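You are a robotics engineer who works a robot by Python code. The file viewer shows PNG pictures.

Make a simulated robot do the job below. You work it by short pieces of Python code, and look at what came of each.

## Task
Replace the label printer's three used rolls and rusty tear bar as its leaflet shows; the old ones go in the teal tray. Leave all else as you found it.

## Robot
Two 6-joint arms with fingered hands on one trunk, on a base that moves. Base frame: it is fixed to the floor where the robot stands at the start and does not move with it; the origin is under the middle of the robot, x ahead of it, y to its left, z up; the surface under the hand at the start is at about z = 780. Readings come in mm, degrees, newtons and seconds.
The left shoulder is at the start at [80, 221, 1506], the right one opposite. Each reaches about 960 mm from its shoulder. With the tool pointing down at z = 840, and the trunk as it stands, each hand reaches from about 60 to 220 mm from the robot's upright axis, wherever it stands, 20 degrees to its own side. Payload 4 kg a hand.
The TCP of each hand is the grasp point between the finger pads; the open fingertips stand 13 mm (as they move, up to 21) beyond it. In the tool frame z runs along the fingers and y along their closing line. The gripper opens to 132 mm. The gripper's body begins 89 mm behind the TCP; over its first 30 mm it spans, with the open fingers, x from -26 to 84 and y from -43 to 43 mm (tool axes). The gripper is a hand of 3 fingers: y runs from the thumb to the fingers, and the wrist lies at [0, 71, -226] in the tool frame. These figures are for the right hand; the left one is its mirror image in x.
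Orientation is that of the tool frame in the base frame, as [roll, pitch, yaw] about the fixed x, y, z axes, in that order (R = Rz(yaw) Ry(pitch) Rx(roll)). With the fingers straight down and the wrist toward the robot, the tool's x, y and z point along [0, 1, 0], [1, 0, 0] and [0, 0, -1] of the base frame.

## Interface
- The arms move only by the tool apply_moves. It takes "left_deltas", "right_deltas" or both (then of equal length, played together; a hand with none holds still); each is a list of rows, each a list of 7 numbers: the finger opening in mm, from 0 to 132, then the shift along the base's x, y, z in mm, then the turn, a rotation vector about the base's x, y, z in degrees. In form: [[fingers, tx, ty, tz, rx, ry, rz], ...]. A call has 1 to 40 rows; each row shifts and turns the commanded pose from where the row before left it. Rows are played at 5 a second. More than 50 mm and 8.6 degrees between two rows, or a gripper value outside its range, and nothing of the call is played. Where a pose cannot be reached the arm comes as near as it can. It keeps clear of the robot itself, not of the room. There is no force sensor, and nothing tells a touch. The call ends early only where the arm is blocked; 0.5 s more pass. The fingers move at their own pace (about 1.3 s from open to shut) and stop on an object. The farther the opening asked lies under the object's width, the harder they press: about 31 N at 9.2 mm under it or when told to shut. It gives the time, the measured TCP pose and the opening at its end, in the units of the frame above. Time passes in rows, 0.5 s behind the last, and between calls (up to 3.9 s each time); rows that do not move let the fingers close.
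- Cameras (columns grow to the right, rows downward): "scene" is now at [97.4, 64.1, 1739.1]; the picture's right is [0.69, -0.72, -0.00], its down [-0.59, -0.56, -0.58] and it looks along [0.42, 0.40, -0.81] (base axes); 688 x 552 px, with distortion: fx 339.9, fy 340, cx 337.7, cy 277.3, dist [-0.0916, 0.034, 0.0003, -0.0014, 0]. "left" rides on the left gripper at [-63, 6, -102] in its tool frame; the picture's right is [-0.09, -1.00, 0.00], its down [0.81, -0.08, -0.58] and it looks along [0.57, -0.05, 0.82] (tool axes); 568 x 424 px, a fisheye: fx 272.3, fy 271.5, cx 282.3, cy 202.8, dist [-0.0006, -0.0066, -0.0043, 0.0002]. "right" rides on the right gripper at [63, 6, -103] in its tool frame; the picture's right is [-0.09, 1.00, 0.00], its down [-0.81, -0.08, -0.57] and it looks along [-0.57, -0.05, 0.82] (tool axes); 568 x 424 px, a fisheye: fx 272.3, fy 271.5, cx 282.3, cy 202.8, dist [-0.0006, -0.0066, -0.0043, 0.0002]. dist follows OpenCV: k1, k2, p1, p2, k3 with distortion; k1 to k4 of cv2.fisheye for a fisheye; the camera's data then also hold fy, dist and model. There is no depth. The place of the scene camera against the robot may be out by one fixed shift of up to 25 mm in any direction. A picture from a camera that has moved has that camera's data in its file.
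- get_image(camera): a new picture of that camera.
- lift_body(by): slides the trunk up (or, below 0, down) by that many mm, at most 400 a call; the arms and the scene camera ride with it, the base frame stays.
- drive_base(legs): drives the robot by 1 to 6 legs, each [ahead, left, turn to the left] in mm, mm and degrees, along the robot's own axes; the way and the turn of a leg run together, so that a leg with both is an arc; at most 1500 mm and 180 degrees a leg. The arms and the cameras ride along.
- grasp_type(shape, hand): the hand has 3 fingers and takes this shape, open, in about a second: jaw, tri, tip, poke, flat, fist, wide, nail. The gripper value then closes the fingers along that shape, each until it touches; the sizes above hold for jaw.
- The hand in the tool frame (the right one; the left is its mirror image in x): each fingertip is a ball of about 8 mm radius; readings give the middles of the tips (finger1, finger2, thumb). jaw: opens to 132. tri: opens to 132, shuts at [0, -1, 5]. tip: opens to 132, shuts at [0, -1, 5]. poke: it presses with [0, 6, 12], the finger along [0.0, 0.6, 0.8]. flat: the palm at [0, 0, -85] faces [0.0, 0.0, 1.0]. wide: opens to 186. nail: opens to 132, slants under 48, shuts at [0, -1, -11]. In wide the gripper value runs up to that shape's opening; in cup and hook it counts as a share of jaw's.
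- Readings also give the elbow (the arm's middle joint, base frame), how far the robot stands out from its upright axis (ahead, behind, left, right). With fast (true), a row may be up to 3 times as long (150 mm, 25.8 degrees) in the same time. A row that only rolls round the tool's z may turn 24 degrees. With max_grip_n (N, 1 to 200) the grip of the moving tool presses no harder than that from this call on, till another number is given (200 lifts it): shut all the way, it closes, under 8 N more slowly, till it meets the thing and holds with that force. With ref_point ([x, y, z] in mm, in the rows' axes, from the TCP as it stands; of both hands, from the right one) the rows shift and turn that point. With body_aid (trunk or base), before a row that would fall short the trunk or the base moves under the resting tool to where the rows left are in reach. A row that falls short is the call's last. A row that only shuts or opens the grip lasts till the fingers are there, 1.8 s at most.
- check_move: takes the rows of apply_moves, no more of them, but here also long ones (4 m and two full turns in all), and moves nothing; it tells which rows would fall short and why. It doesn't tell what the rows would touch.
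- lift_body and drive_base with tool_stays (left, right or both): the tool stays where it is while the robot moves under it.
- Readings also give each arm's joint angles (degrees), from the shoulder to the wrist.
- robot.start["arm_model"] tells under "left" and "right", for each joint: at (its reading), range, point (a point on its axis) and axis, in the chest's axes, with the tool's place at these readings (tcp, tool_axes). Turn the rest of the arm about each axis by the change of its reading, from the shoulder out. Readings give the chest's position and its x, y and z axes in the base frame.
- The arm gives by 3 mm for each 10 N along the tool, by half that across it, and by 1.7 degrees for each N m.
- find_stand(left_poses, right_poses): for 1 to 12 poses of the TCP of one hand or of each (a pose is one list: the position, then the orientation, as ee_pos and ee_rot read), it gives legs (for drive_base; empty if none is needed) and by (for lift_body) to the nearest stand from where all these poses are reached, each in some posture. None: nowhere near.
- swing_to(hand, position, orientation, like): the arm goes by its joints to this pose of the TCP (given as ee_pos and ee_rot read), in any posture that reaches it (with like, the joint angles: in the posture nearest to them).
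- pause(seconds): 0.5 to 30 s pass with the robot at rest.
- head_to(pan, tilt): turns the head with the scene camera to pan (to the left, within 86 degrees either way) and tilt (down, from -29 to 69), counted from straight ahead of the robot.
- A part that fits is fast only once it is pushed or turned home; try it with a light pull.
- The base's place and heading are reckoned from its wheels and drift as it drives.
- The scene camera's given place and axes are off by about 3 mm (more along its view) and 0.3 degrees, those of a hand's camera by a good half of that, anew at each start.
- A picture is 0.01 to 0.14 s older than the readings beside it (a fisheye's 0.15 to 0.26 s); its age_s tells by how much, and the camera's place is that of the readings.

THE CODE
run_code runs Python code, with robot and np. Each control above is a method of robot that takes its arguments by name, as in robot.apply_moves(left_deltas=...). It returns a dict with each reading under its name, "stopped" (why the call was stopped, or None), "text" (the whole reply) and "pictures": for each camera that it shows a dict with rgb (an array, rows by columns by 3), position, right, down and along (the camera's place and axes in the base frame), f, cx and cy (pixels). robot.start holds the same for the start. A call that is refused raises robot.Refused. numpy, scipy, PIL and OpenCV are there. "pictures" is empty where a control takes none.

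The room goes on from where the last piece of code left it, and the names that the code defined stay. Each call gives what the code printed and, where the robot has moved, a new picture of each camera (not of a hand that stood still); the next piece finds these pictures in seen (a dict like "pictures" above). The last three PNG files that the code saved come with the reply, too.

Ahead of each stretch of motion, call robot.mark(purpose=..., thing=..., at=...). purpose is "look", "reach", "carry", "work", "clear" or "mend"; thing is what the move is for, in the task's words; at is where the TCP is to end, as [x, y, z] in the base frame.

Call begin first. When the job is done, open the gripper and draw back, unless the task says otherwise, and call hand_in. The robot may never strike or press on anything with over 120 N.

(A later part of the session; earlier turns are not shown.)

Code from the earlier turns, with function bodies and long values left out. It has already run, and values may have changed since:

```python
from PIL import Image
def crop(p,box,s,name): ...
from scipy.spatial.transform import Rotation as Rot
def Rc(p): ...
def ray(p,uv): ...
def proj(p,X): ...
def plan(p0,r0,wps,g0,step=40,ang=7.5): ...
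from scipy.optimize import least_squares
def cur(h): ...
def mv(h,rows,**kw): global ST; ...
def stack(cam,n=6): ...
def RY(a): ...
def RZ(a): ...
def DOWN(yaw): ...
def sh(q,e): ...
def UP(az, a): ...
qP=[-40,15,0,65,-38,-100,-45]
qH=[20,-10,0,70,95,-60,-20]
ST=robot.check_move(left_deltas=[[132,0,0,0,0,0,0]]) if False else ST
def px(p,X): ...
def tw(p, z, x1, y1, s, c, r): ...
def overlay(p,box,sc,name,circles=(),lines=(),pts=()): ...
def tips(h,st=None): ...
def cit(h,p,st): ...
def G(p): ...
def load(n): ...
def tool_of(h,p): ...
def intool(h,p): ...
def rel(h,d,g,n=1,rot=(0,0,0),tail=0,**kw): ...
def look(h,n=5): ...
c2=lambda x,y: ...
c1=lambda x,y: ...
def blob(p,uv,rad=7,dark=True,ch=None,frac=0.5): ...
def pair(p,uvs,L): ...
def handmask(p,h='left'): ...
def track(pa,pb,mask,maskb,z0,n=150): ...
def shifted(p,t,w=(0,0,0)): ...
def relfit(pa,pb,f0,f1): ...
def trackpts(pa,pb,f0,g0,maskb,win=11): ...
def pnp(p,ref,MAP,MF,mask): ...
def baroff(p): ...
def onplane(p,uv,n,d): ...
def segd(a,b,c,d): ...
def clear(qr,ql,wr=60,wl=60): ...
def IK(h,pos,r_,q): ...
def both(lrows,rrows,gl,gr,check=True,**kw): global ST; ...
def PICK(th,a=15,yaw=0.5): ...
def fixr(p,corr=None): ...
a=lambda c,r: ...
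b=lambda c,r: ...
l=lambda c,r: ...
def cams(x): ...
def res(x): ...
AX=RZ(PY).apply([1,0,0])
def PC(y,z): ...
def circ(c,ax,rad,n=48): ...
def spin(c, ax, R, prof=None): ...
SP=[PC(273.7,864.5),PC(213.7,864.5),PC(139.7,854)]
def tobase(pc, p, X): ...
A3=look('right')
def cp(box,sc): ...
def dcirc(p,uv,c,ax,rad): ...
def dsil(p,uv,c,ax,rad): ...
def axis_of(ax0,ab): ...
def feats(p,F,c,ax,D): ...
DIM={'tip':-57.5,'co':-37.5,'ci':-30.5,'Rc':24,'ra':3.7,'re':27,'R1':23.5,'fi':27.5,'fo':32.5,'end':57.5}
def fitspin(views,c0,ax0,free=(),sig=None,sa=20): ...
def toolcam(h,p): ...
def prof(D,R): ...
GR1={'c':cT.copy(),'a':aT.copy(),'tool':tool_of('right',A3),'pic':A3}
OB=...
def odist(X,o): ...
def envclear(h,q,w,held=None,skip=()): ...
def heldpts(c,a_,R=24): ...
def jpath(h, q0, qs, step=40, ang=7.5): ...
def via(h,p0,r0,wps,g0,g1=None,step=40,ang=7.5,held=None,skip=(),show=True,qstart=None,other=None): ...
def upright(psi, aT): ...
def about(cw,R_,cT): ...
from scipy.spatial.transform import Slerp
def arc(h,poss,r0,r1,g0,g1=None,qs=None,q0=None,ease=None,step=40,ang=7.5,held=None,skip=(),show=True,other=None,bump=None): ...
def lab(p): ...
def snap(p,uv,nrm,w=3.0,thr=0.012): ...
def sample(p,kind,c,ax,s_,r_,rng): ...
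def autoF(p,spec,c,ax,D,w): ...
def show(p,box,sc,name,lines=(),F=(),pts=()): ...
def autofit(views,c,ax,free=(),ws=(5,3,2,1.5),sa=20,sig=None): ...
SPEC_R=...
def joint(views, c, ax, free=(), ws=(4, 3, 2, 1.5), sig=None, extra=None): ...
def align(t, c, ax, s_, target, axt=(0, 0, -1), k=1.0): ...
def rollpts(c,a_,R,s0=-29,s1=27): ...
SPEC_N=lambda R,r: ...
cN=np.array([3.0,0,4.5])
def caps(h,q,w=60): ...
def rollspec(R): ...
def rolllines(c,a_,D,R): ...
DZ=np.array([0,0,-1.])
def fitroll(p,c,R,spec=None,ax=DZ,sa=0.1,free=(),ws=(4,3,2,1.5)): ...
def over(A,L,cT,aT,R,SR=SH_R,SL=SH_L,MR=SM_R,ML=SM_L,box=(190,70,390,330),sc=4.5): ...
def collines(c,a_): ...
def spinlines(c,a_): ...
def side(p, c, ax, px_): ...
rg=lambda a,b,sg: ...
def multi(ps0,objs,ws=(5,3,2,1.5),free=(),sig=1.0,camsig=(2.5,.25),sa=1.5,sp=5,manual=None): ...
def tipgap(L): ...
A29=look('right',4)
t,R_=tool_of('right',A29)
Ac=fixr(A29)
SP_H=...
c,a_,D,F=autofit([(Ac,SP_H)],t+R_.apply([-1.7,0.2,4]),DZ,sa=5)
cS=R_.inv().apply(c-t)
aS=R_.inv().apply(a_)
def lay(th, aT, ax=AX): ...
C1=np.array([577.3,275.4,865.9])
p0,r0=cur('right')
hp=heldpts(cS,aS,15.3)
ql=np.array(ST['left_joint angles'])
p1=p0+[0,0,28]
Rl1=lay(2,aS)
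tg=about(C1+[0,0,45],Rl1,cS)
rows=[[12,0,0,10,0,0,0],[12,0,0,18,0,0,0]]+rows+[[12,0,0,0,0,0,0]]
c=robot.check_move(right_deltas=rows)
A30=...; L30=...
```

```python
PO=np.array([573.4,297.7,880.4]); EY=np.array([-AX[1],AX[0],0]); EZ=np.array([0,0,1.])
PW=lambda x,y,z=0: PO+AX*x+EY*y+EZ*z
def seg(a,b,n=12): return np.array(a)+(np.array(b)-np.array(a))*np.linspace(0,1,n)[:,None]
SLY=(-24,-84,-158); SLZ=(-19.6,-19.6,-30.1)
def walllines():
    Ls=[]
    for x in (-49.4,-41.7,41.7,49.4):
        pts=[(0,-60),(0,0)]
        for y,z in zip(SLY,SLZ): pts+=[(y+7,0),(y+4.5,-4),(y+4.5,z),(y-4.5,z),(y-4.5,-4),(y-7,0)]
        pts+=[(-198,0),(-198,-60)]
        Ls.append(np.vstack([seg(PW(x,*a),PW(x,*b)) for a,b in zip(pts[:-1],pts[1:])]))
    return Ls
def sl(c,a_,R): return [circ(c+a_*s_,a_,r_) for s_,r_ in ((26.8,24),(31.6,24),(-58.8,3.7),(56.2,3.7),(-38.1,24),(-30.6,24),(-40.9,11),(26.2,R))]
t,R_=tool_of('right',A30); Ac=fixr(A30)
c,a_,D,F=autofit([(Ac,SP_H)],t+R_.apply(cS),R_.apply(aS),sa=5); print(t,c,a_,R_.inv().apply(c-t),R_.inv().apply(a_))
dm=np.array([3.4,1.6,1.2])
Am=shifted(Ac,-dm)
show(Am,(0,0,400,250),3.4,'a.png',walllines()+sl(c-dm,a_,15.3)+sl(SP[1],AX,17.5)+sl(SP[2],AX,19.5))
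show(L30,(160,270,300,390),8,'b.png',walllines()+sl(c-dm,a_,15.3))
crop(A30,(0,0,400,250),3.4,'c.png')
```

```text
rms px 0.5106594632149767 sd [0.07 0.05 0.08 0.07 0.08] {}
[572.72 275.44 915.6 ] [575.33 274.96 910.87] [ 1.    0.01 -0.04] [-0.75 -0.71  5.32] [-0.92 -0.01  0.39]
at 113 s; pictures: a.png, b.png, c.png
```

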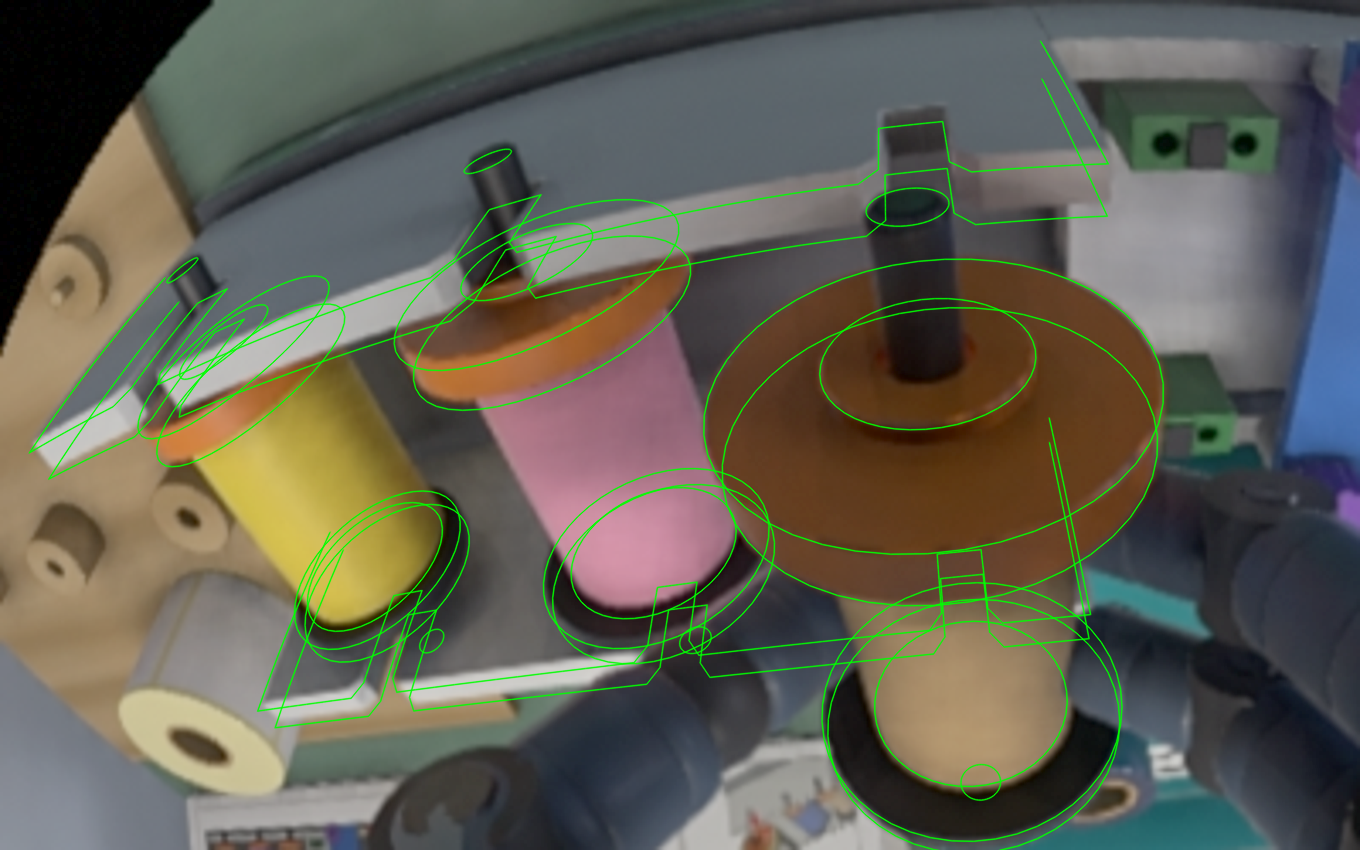

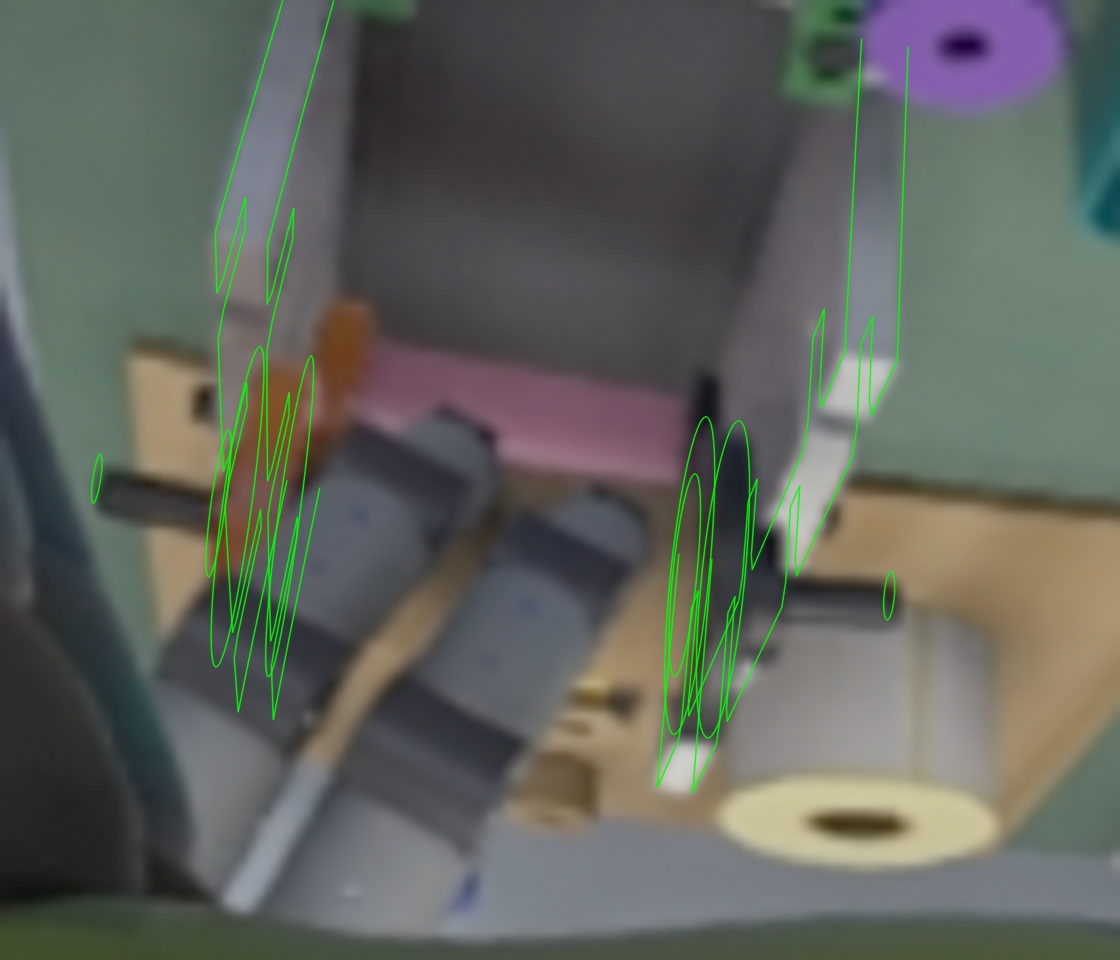

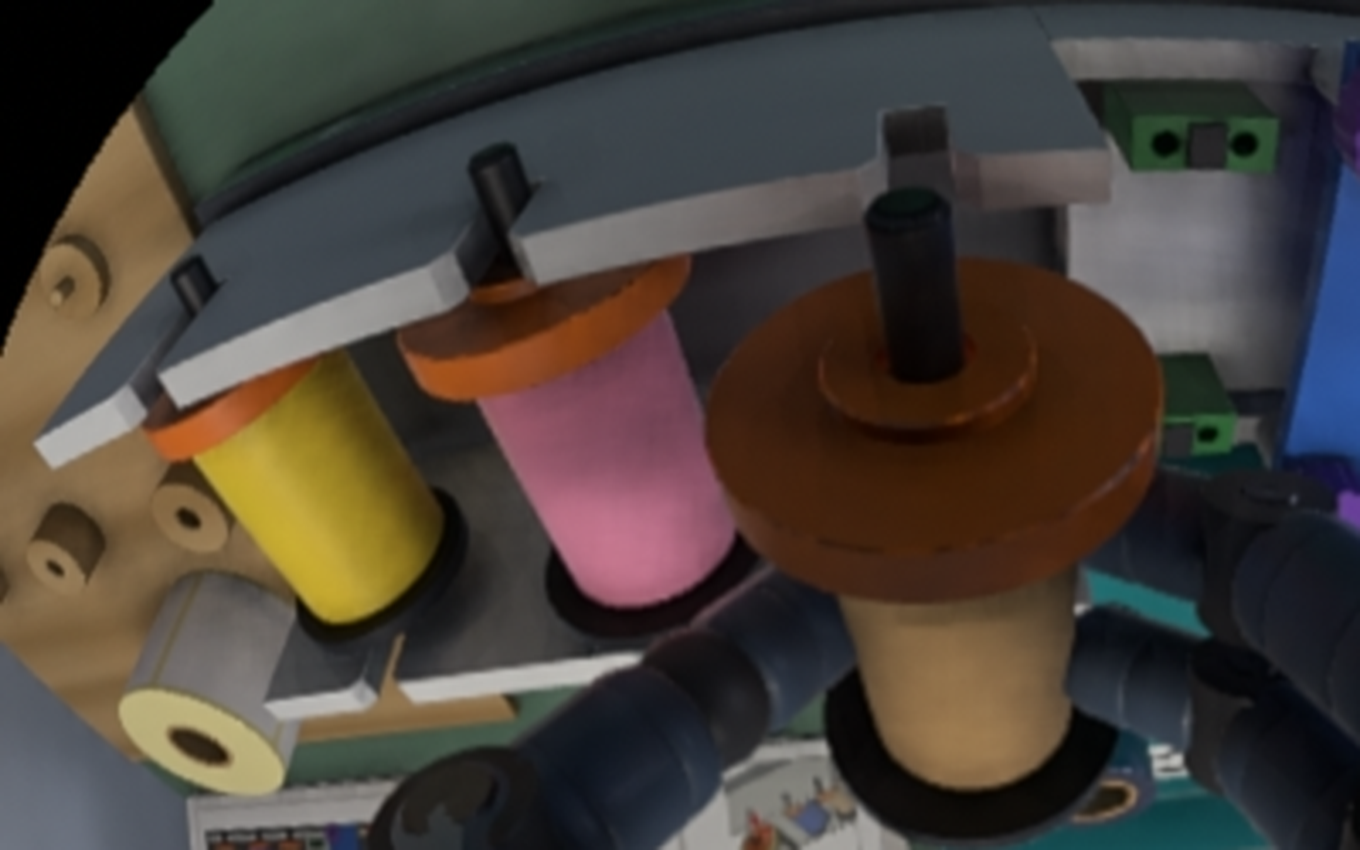

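```python
def lsnap(p,a,b,w,n=10):
    X=seg(a,b,n); uv=proj(p,X); d=proj(p,X+(np.array(b)-np.array(a))*1e-3)-uv; d/=np.linalg.norm(d,axis=1)[:,None]
    return snap(p,uv,np.c_[-d[:,1],d[:,0]],w)
def dline(p,uv,a,b):
    a=np.array(a)-p['position']; b=np.array(b)-p['position']; n=np.cross(a,b); n/=np.linalg.norm(n)
    return np.array([ray(p,*u)@n for u in uv])*p['f'] if len(uv) else np.zeros(0)
```

```text
at 113 s; pictures: none, as the robot has not moved
```

```python
def dline(p,uv,a,b):
    a=np.array(a)-p['position']; b=np.array(b)-p['position']; n=np.cross(a,b); n/=np.linalg.norm(n)
    return ray(p,uv)@n*p['f'] if len(uv) else np.zeros(0)
def wallfit(p,lines,pts=(),objs=(),ws=(5,3,2,1.5),sig=(3,.4),x0=None):
    lab(p); x=np.zeros(6) if x0 is None else np.array(x0,float); pri=np.r_[[sig[0]]*3,[sig[1]]*3]
    def run(x,E,Fs):
        def res(x):
            q=shifted(p,x[:3],x[3:]); r=x/pri
            return np.concatenate([dline(q,uv,a,b)/0.4 for uv,(a,b) in zip(E,lines)]+[(proj(q,X)[0]-np.array(u))/0.3 for X,u in pts]+[feats(q,F,o[0],o[1],DIM)/0.8 for F,o in zip(Fs,objs) if F]+[r*np.sqrt(1+r**2/4)])
        return least_squares(res,x,loss='soft_l1')
    if pts: x=run(x,[],[]).x
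    for w in ws:
        q=shifted(p,x[:3],x[3:]); E=[lsnap(q,a,b,w) for a,b in lines]; Fs=[autoF(q,o[2],o[0],o[1],DIM,w) for o in objs]
        o=run(x,E,Fs); x=o.x
    q=shifted(p,x[:3],x[3:]); print('cam',x,'sd',np.sqrt(np.diag(np.linalg.inv(o.jac.T@o.jac))),'lines',[round(float(np.mean(dline(q,uv,a,b))),2) for uv,(a,b) in zip(E,lines) if len(uv)],'pts',[np.round(proj(q,X)[0]-np.array(u),1).tolist() for X,u in pts])
    return q,[('l',0,0,e) for e in E]+sum(Fs,[])
U=lambda x,y,s=3.4,o=(0,0): ((x+0.5)/s-0.5+o[0],(y+0.5)/s-0.5+o[1])
ptsR=[(PW(-49.4,0),U(1107,149)),(PW(-41.7,0),U(1110,200)),(PW(-49.4,-198),U(35,442)),(PW(-41.7,-198),U(53,468)),(PW(41.7,-198),U(267,704)),(PW(49.4,-198),U(277,720))]
LR=[(PW(x,y0),PW(x,y1)) for x in (-49.4,-41.7) for y0,y1 in ((-2,-14),(-35,-74),(-94,-148),(-168,-195))]+[(PW(x,y0),PW(x,y1)) for x in (49.4,41.7) for y0,y1 in ((-100,-148),(-168,-195))]+[(PW(-49.4,0,-5),PW(-49.4,0,-50))]
SEAT=lambda R: [('c','ci','Rc',[(-50,50)]),('c','fi',R,[(-50,50)]),('s',0,R,[(1,-10,20),(-1,-10,20)])]
Aw,Fw=wallfit(Am,LR,ptsR)
show(Aw,(0,0,400,250),3.4,'a.png',walllines()+sl(SP[1],AX,17.5)+sl(SP[2],AX,19.5),Fw)
UL=lambda x,y: U(x,y,8,(160,270))
ptsL=[(PW(49.4,0),UL(898,362)),(PW(41.7,0),UL(843,354)),(PW(-49.4,0),UL(216,238)),(PW(41.7,-198),UL(656,786)),(PW(49.4,-198),UL(692,793))]
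LL=[(PW(x,0,-5),PW(x,0,-45)) for x in (-49.4,-41.7,41.7,49.4)]+[(PW(x,-32),PW(x,-65)) for x in (41.7,49.4)]
Lw,Fl=wallfit(L30,LL,ptsL,sig=(1.5,.2),ws=(2,1.5))
crop(L30,(160,270,300,390),8,'c.png')
def held2(Aw,Lw,c,a_,SR,SL,man=(),ws=(4,3,2,1.5),free=()):
    c,a_,D,F=autofit([(Aw,SR),(Lw,SL)],c,a_,sa=5,ws=ws,free=free); return c,a_,D,F
SR2=[('c','co','Rc',[(-150,150)]),('c','ci','Rc',[(-65,65)]),('c','tip','ra',[(100,260)]),('s',0,'ra',[(1,-55,-44),(-1,-55,-44)]),('s',0,'Rn',[(1,10,22),(-1,5,22)]),('c','bot','Rn',[(-60,60)])]
SL2=[('s',0,'ra',[(1,-56,-45),(-1,-56,-45),(1,44,54),(-1,44,54)])]
c1,a1,D,F=autofit([(Aw,SR2)],c-dm+Aw['position']-Am['position'],a_,sa=5); print('right only',c1-PO,np.degrees(a1[1:]))
c2,a2,D,F=held2(Aw,Lw,c1,a1,SR2,SL2); print('both',c2-PO,np.degrees(a2[1:]))
show(Lw,(160,270,300,390),8,'b.png',walllines()+[circ(c2+a2*s_,a2,r_) for s_,r_ in ((26.8,24),(31.6,24),(-58.8,3.7),(56.2,3.7),(-40.9,11))],Fl+F[1])
```

```text
cam [ 1.92  0.29  1.32 -0.32  0.2  -0.3 ] sd [0.2  0.51 0.45 0.16 0.09 0.08] lines [0.19, 0.27, 0.29, 0.27, -0.28, -0.33, -0.39, -0.21, -0.18, -0.22, 0.41, 0.21, 0.15] pts [[1.1, -0.1], [0.1, 0.3], [-0.4, -0.0], [-0.0, 0.1], [-1.9, -0.4], [0.3, -0.1]]
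cam [-0.04  0.49 -0.76 -0.06 -0.21 -0.05] sd [0.79 0.55 0.72 0.12 0.18 0.09] lines [-0.17, 0.12, 0.1, -0.08, 0.35, -0.17] pts [[-0.5, -0.1], [-0.2, -0.0], [-0.5, -0.3], [-0.0, 0.3], [-0.1, -0.0]]
rms px 0.41337807438894547 sd [0.07 0.05 0.08 0.07 0.08] {}
right only [  0.07 -24.91  30.74] [ 0.56 -2.06]
rms px 0.42739118556187905 sd [0.07 0.06 0.07 0.07 0.09] {}
both [  0.17 -24.89  30.62] [ 0.61 -2.05]
at 113 s; pictures: a.png, c.png, b.png
```

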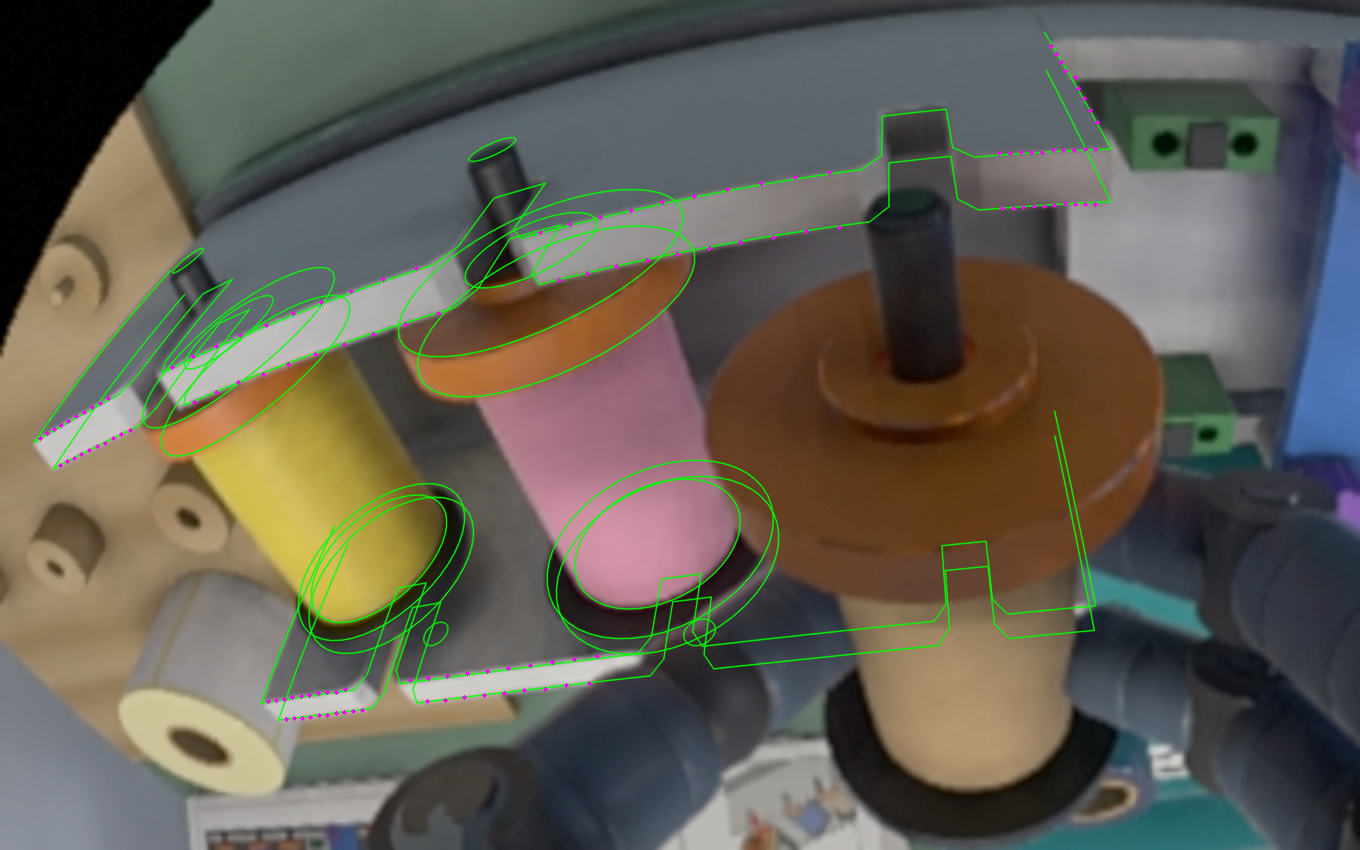

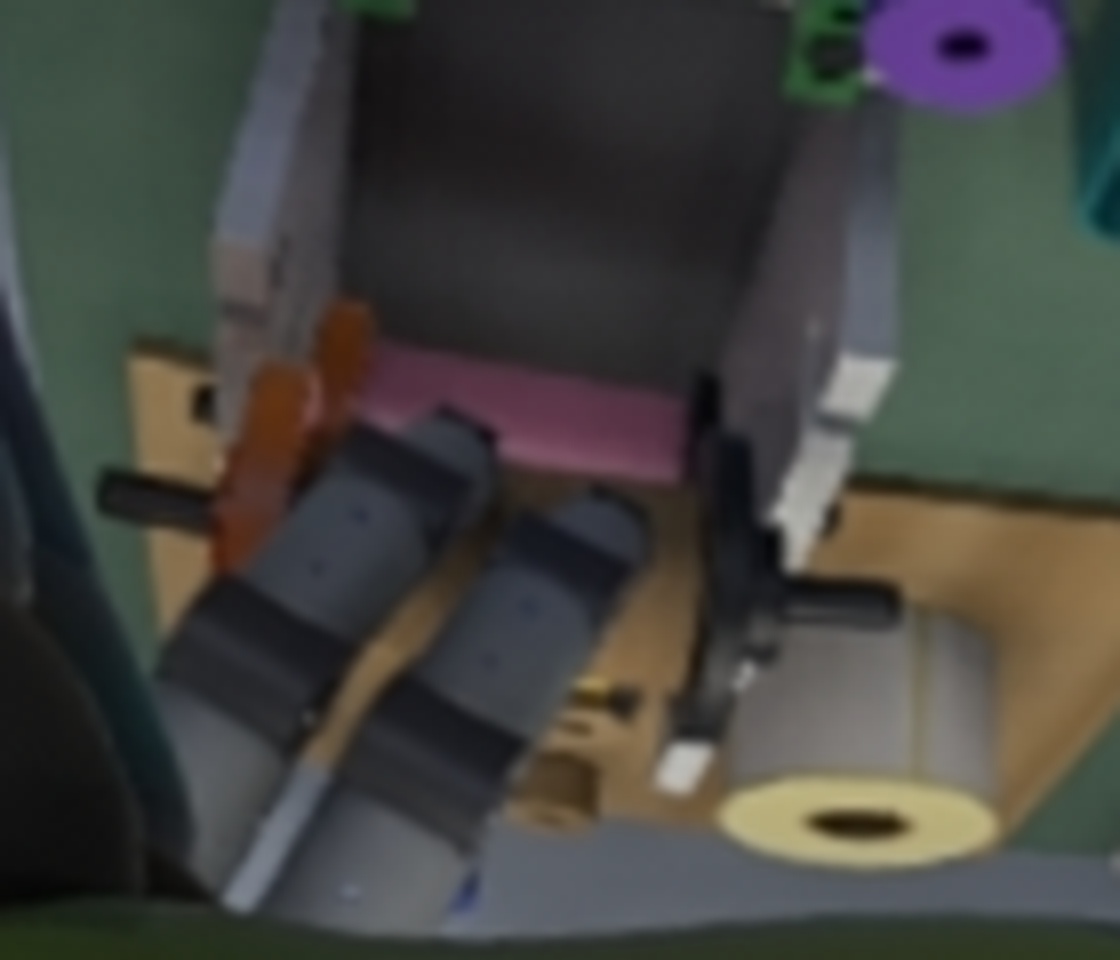

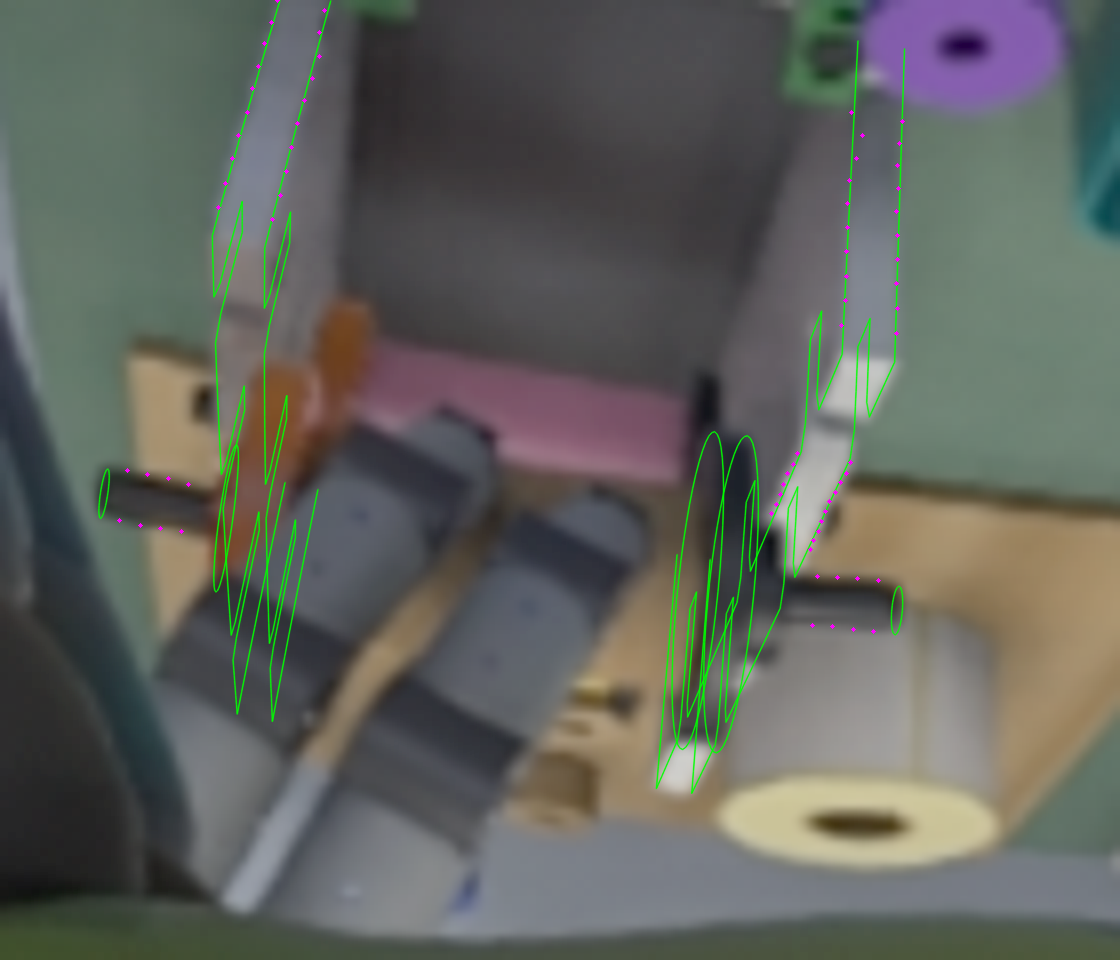

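```python
def inP(c): d=np.array(c)-PO; return np.array([d@AX,d@EY,d[2]])
tm=t+(c2-c)   # TCP in map frame
d,rv=align(tm,c2,a2,0,PW(1.3,-24,13.5),AX); print(d,rv)
robot.mark(purpose='carry',thing='spindle with the new cardboard core, into the first slot',at=[float(x) for x in t+d+[0,0,-29.4]])
rows=[[12,d[0]*.7,d[1]*.7,d[2]*.4,*(rv*.7)],[12,d[0]*.3,d[1]*.3,d[2]*.35,*(rv*.3)],[12,0,0,d[2]*.25,0,0,0],[12,0,0,0,0,0,0]]
mv('right',[[float(x) for x in r] for r in rows])
def seatlook(cS,aS,R,SR,prev,lines=LR,SL=SL2,Lw=None,box=(0,0,400,250),sc=3.4):
    A=look('right',5); t,R_=tool_of('right',A); Ac=fixr(A); DIM['Rn']=R
    Aw,Fw=wallfit(shifted(Ac,prev[0],prev[1]),lines,ws=(4,3,2,1.5),sig=(1.5,.3))
    c0=Aw['position']+Rc(Aw)@(Rc(Ac).T@(t+R_.apply(cS)-Ac['position']))
    views=[(Aw,SR)]
    if Lw is not None:
        L=dict(Lw); L['rgb']=stack('left',5)['rgb']; L.pop('lab',None); L.pop('_lab',None); views.append((L,SL))
    c,a_,D,F=autofit(views,c0,R_.apply(aS),sa=4,ws=(4,3,2,1.5)); print('printer frame',inP(c),'yaw,pitch',np.degrees(a_[1:])-[0.6,0])
    show(Aw,box,sc,'a.png',walllines()+sl(c,a_,R),Fw+F[0])
    if Lw is not None: show(L,(160,250,300,390),7,'b.png',[circ(c+a_*s_,a_,r_) for s_,r_ in ((-58.8,3.7),(56.2,3.7))],F[1])
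    return A,Aw,c,a_
cS=R_.inv().apply(c-t); aS=R_.inv().apply(a_)
PREV=(-dm+np.array([1.92,.29,1.32]),(-.32,.2,-.3))
```

```text
[  1.22   0.9  -17.21] [ 0.02 -2.05 -0.01]
right t 113.7 [575.3, 276.6, 900.5] [177.9, 22.8, -179.3] w 28.2 q [-44.4, 2.6, 0.0, 89.9, -42.4, -103.3, -44.6]
at 114 s; pictures: scene, right
```

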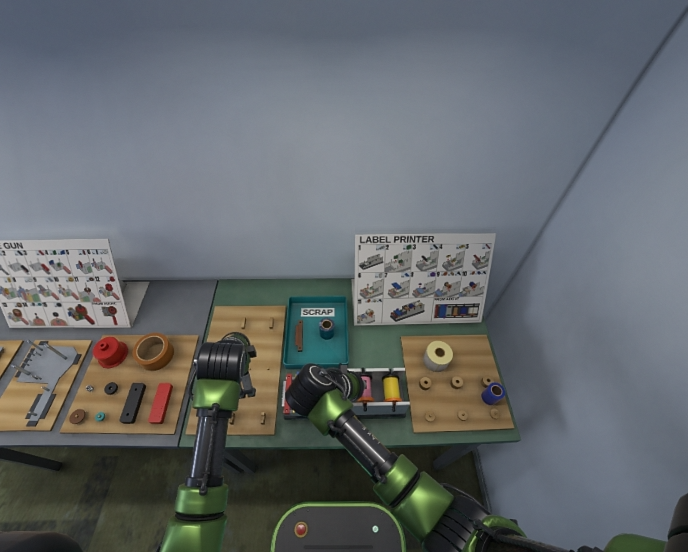

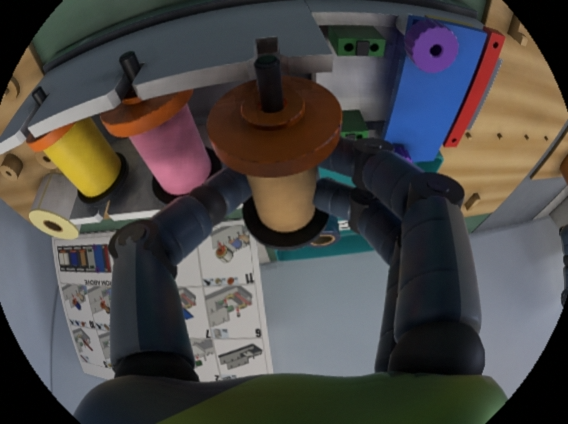

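```python
LR1=[l for l in LR]
A31,Aw,c,a_=seatlook(cS,aS,15.3,SR2,PREV,Lw=Lw)
```

```text
cam [ 0.17  0.6  -2.04  0.14 -0.33  0.  ] sd [0.24 0.46 0.91 0.16 0.29 0.09] lines [0.09, 0.22, 0.24, 0.35, -0.08, -0.34, -0.35, -0.19, -0.21, -0.27, 0.38, 0.27, -0.0] pts []
rms px 0.4702719959253755 sd [0.08 0.05 0.07 0.07 0.08] {}
printer frame [  2.74 -23.37  14.13] yaw,pitch [-0.06  0.25]
at 114 s; pictures: a.png, b.png
```

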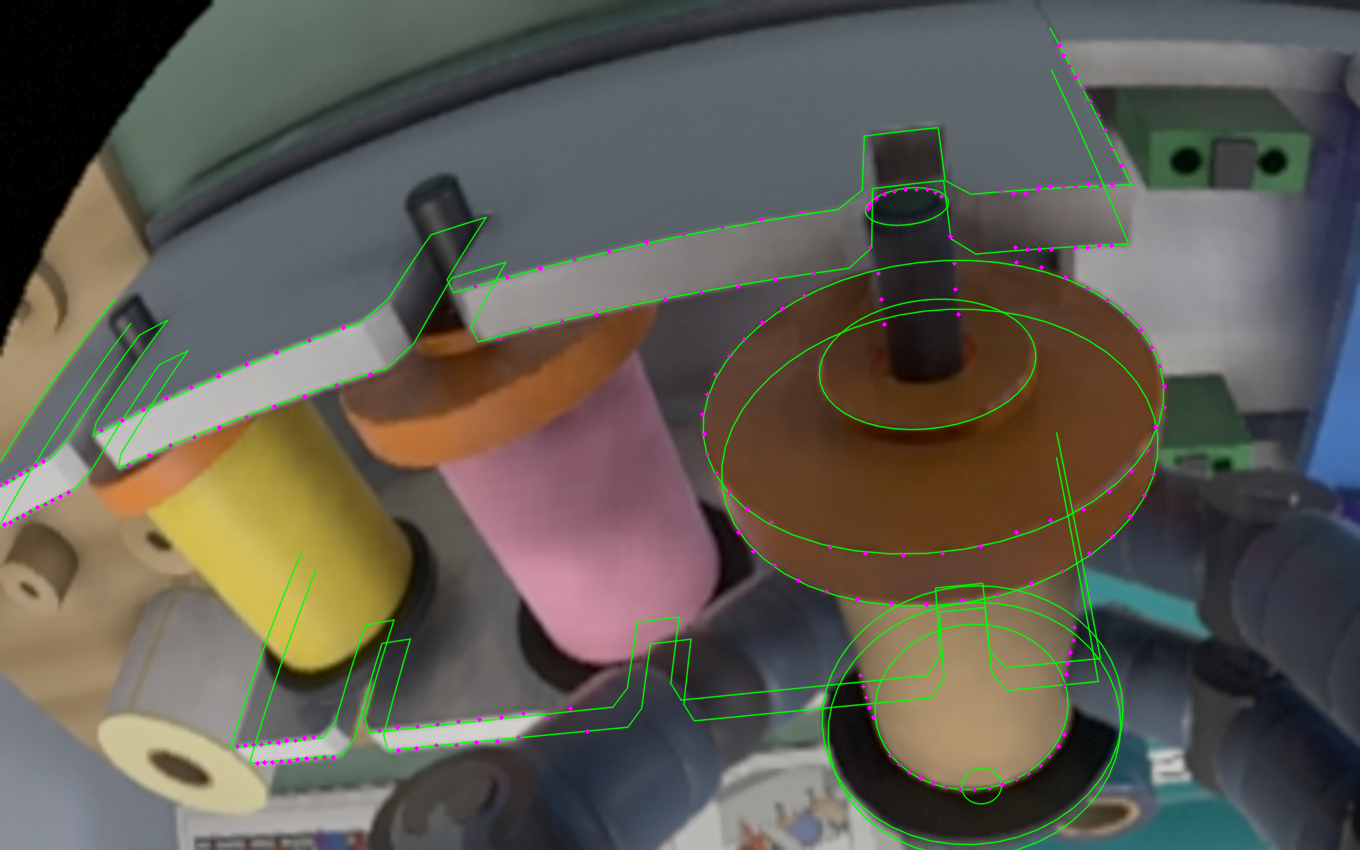

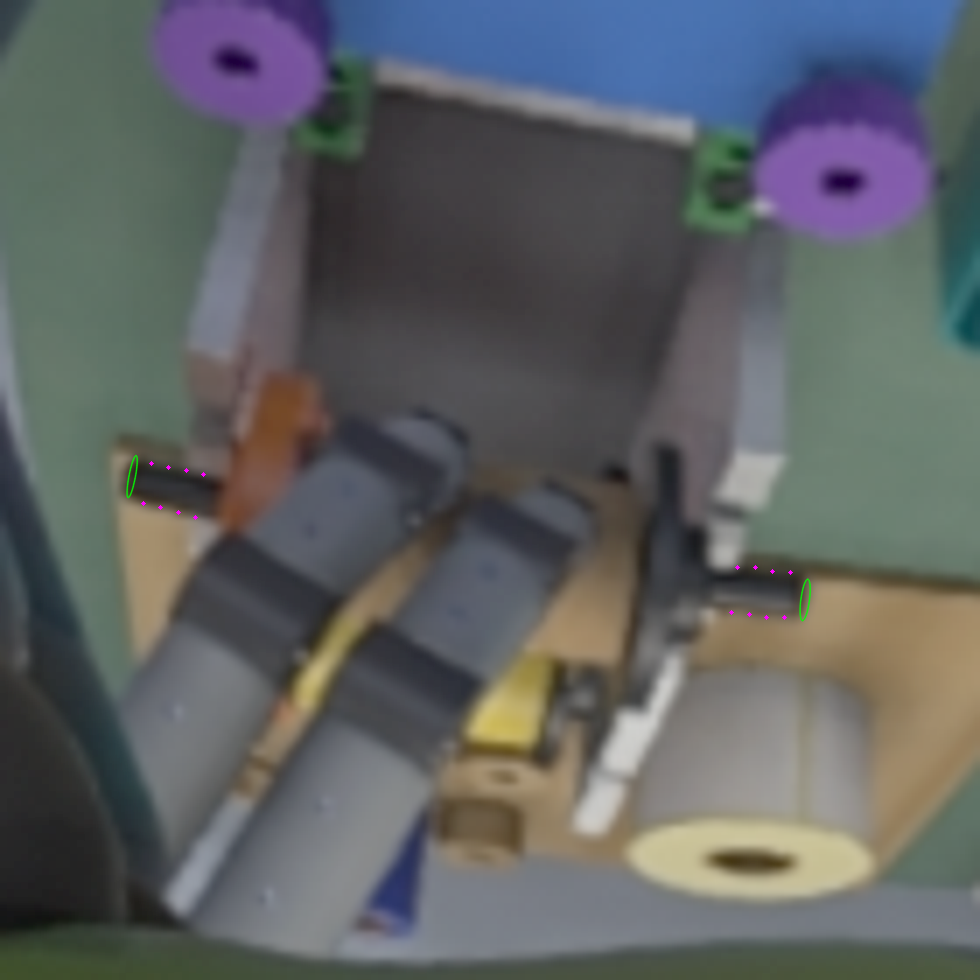

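```python
rows=[[12,-1.3,-0.4,-1.0,0,0,0],[12,0,0,-4,0,0,0],[12,0,0,-7,0,0,0],[12,0,0,-7,0,0,0],[12,0,0,-6,0,0,0],[12,0,0,-4.5,0,0,0],[12,0,0,0,0,0,0]]
mv('right',rows)
A32,Aw,c,a_=seatlook(cS,aS,15.3,SR2,PREV,lines=LR[:3]+LR[4:7]+LR[8:],Lw=Lw)
```

```text
right t 115.3 [573.2, 276.8, 870.4] [177.9, 22.8, -179.3] w 28.2 q [-44.6, 3.0, 0.0, 84.5, -41.7, -99.8, -41.0]
cam [ 0.49  0.48 -1.35 -0.06 -0.45 -0.17] sd [0.33 0.46 0.86 0.17 0.32 0.15] lines [-0.09, 0.35, 0.17, 0.04, -0.27, -0.33, -0.39, -0.26, 0.52, 0.22, -0.05] pts []
rms px 0.5099431964913796 sd [0.11 0.06 0.08 0.08 0.08] {}
printer frame [  2.16 -23.09 -14.93] yaw,pitch [-0.43  0.64]
at 115 s; pictures: scene, right, a.png, b.png
```

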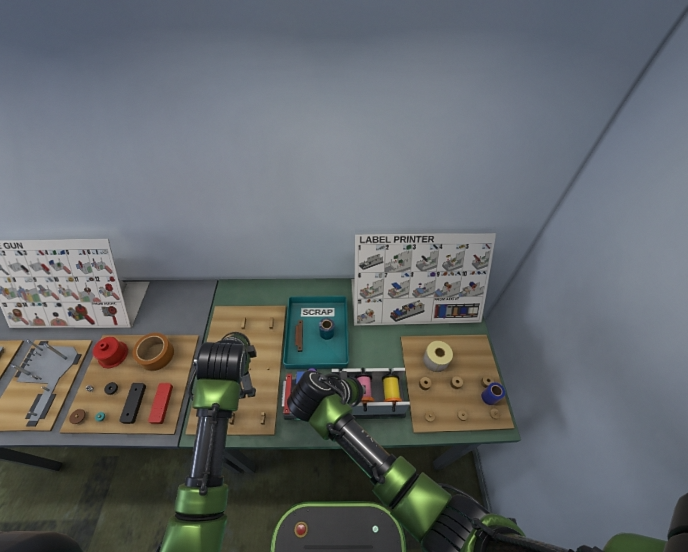

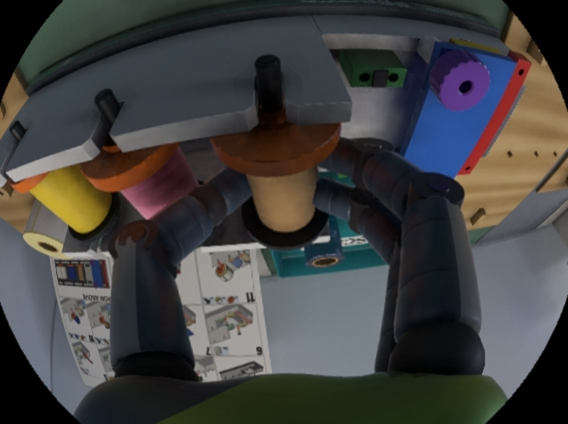

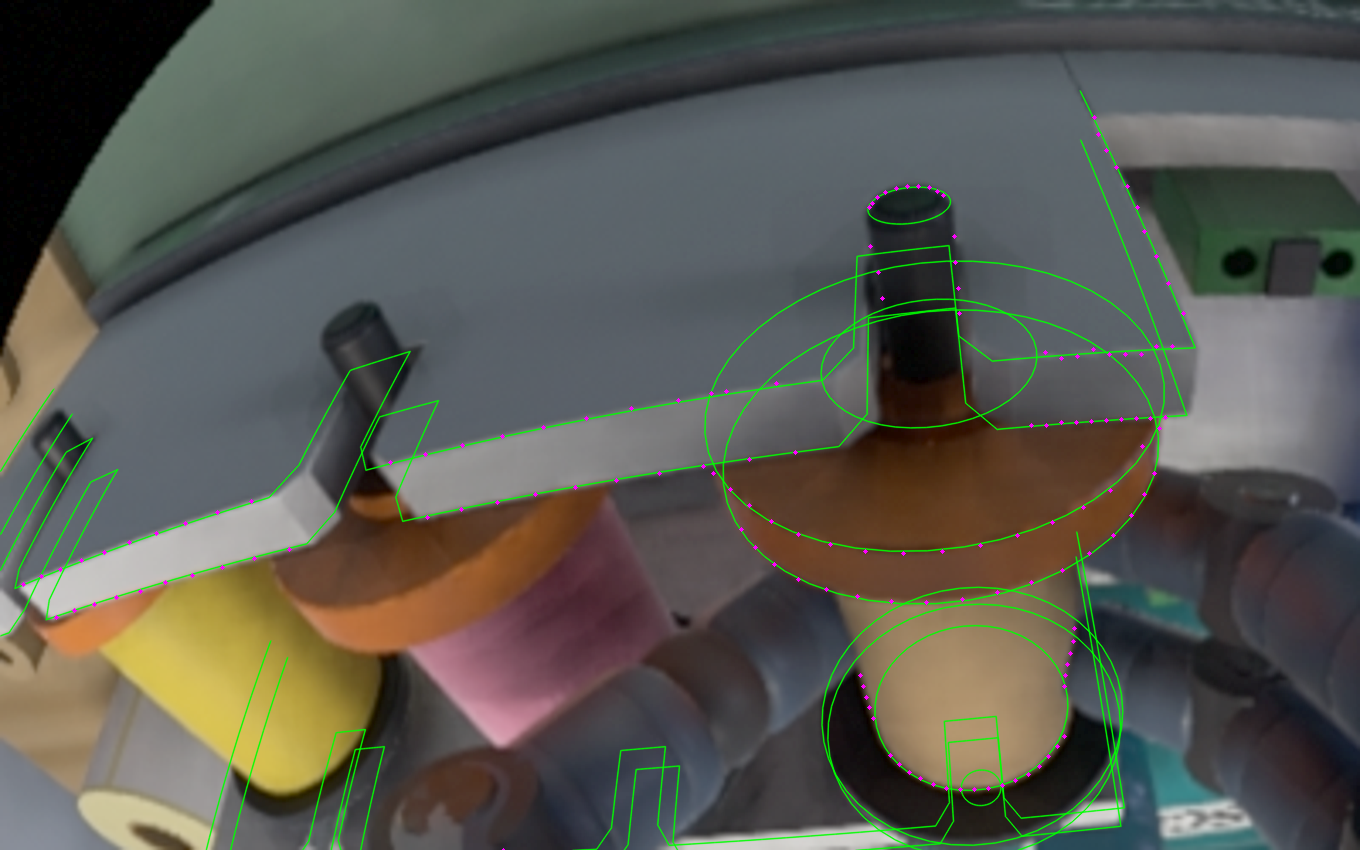

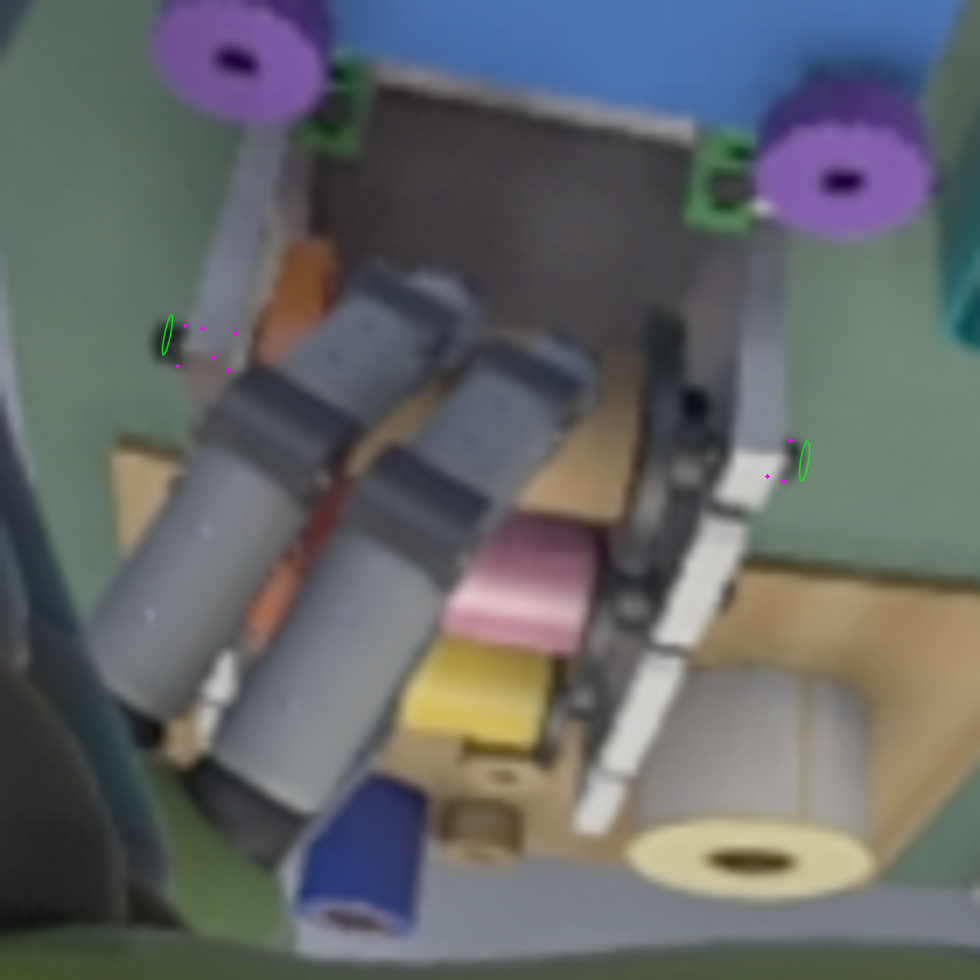

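```python
t,R_=tool_of('right',A31); 
Aw31,_=wallfit(shifted(fixr(A31),*PREV),LR,ws=(4,3,2,1.5),sig=(1.5,.3))
SE=lambda R: [('c','ci','Rc',[(-60,50)]),('c','tip','ra',[(100,260)]),('s',0,'ra',[(1,-56,-52),(-1,-56,-52)]),('s',0,R,[(1,-10,10),(-1,-10,10)])]
for k,R in ((1,17.5),(2,19.5)):
    DIM['Rn']=R; cc,aa,D,F=autofit([(Aw31,SE('Rn'))],SP[k]+[0.7,0.5,0],AX,sa=0.3,ws=(3,2,1.5)); print(k,inP(cc))
t,R_=cur('right'); cnow=t+R_.apply(cS); OFF=cnow-c; print('tool frame minus map',OFF)
C2=PW(1.3,-83.2,-15.9)+OFF; Rp2=PICK(6,15,0.6); tg=about(C2,Rp2,cN); print(tg,sh(*IK('right',tg,Rp2,qP)))
p1=t+[0,0.6,-0.8]
rows=[[38,0,0.6,-0.8,0,0,0],[38,0,0,0,0,0,0]]
r2=plan(p1,R_,[(p1+[0,0,14],R_,38),(p1+[0,-2,32],R_,38)],38)
mid=Slerp([0,1],Rot.concatenate([R_,Rp2]))
r3=plan(p1+[0,-2,32],R_,[(p1+[1,-16,41],mid(.3),42),(tg+[0,17,42],mid(.7),46),(tg+[0,-1,33],Rp2,46),(tg+[0,-1.5,16],Rp2,46),(tg+[0,-0.5,5],Rp2,46),(tg,Rp2,46)],38)
print(robot.check_move(right_deltas=rows+r2+r3)['text'])
```

```text
cam [ 0.17  0.6  -2.04  0.14 -0.33  0.  ] sd [0.24 0.46 0.91 0.16 0.29 0.09] lines [0.09, 0.22, 0.24, 0.35, -0.08, -0.34, -0.35, -0.19, -0.21, -0.27, 0.38, 0.27, -0.0] pts []
rms px 0.2266224531172122 sd [0.15 0.21 0.33 0.22 0.27] {}
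1 [  1.66 -84.15 -17.32]
rms px 0.26849775869201437 sd [0.21 0.48 0.42 0.2  0.29] {}
2 [   0.98 -157.75  -26.76]
tool frame minus map [0.16 1.68 0.29]
[577.47 215.68 869.88] [-33, 0, 0, 90, -36, -98, -54]
every row is in reach
right fingertips at the last pose, as now bent (base frame): [[568.0, 235.0, 864.0], [591.0, 235.0, 870.0], [579.0, 194.0, 864.0]]
at 115 s; pictures: scene
```

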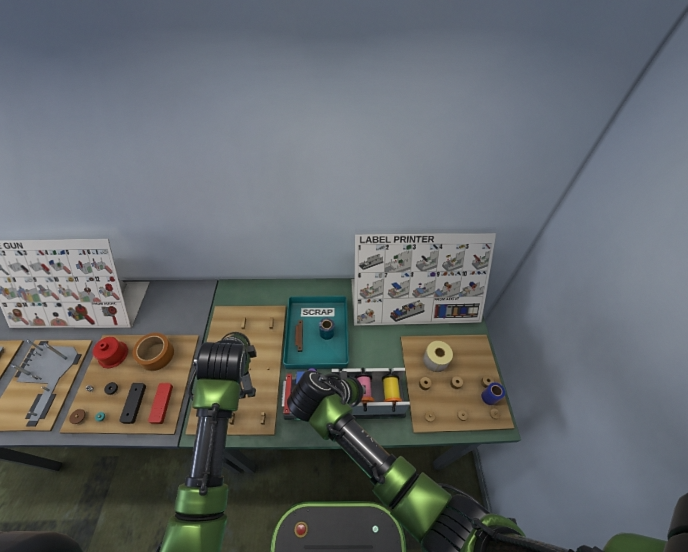

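```python
robot.mark(purpose='clear',thing='new cardboard core, seated in the first slot',at=[float(x) for x in p1+[0,-2,32]])
mv('right',rows+r2)
p,r=cur('right')
r3=plan(p1+[0,-2,32],R_,[(p1+[1,-16,41],mid(.3),42),(tg+[0,17,42],mid(.7),46),(tg+[0,-1,33],Rp2,46),(tg+[0,-1.5,16],Rp2,46),(tg+[0,-0.8,5],Rp2,46),(tg+[0,-0.5,0],Rp2,46)],38)+[[46,0,0,0,0,0,0]]
robot.mark(purpose='reach',thing='used pink roll in the second slot',at=[float(x) for x in tg])
mv('right',r3)
A33=look('right',5); t,R_=tool_of('right',A33); DIM['Rn']=17.5
c,a_,D,F=autofit([(fixr(A33),[('c','co','Rc',[(-60,60)])]+SE('Rn')+[('c','bot','Rn',[(-60,60)])])],C2,AX,sa=2); print(t,c,a_,'in tool',R_.inv().apply(c-t))
show(fixr(A33),(100,0,500,280),3.2,'a.png',sl(c,a_,17.5),F[0])
L33=look('left',4); crop(L33,(160,250,300,390),6,'b.png')
```

```text
right t 117.3 [572.7, 275.1, 900.5] [177.9, 22.7, -179.3] w 39.2 q [-44.4, 2.1, 0.0, 90.4, -42.4, -103.3, -44.7]
right t 118.9 [578.7, 214.0, 869.1] [173.5, 15.1, 178.9] w 46.6 q [-32.4, -0.6, 0.0, 90.8, -35.9, -97.1, -54.4]
rms px 0.4255600109435698 sd [0.4  0.05 0.3  0.19 0.1 ] {}
[579.13 213.23 868.79] [578.17 214.46 862.53] [ 1.    0.01 -0.01] in tool [2.58 0.56 5.89]
at 119 s; pictures: scene, right, a.png, b.png
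```

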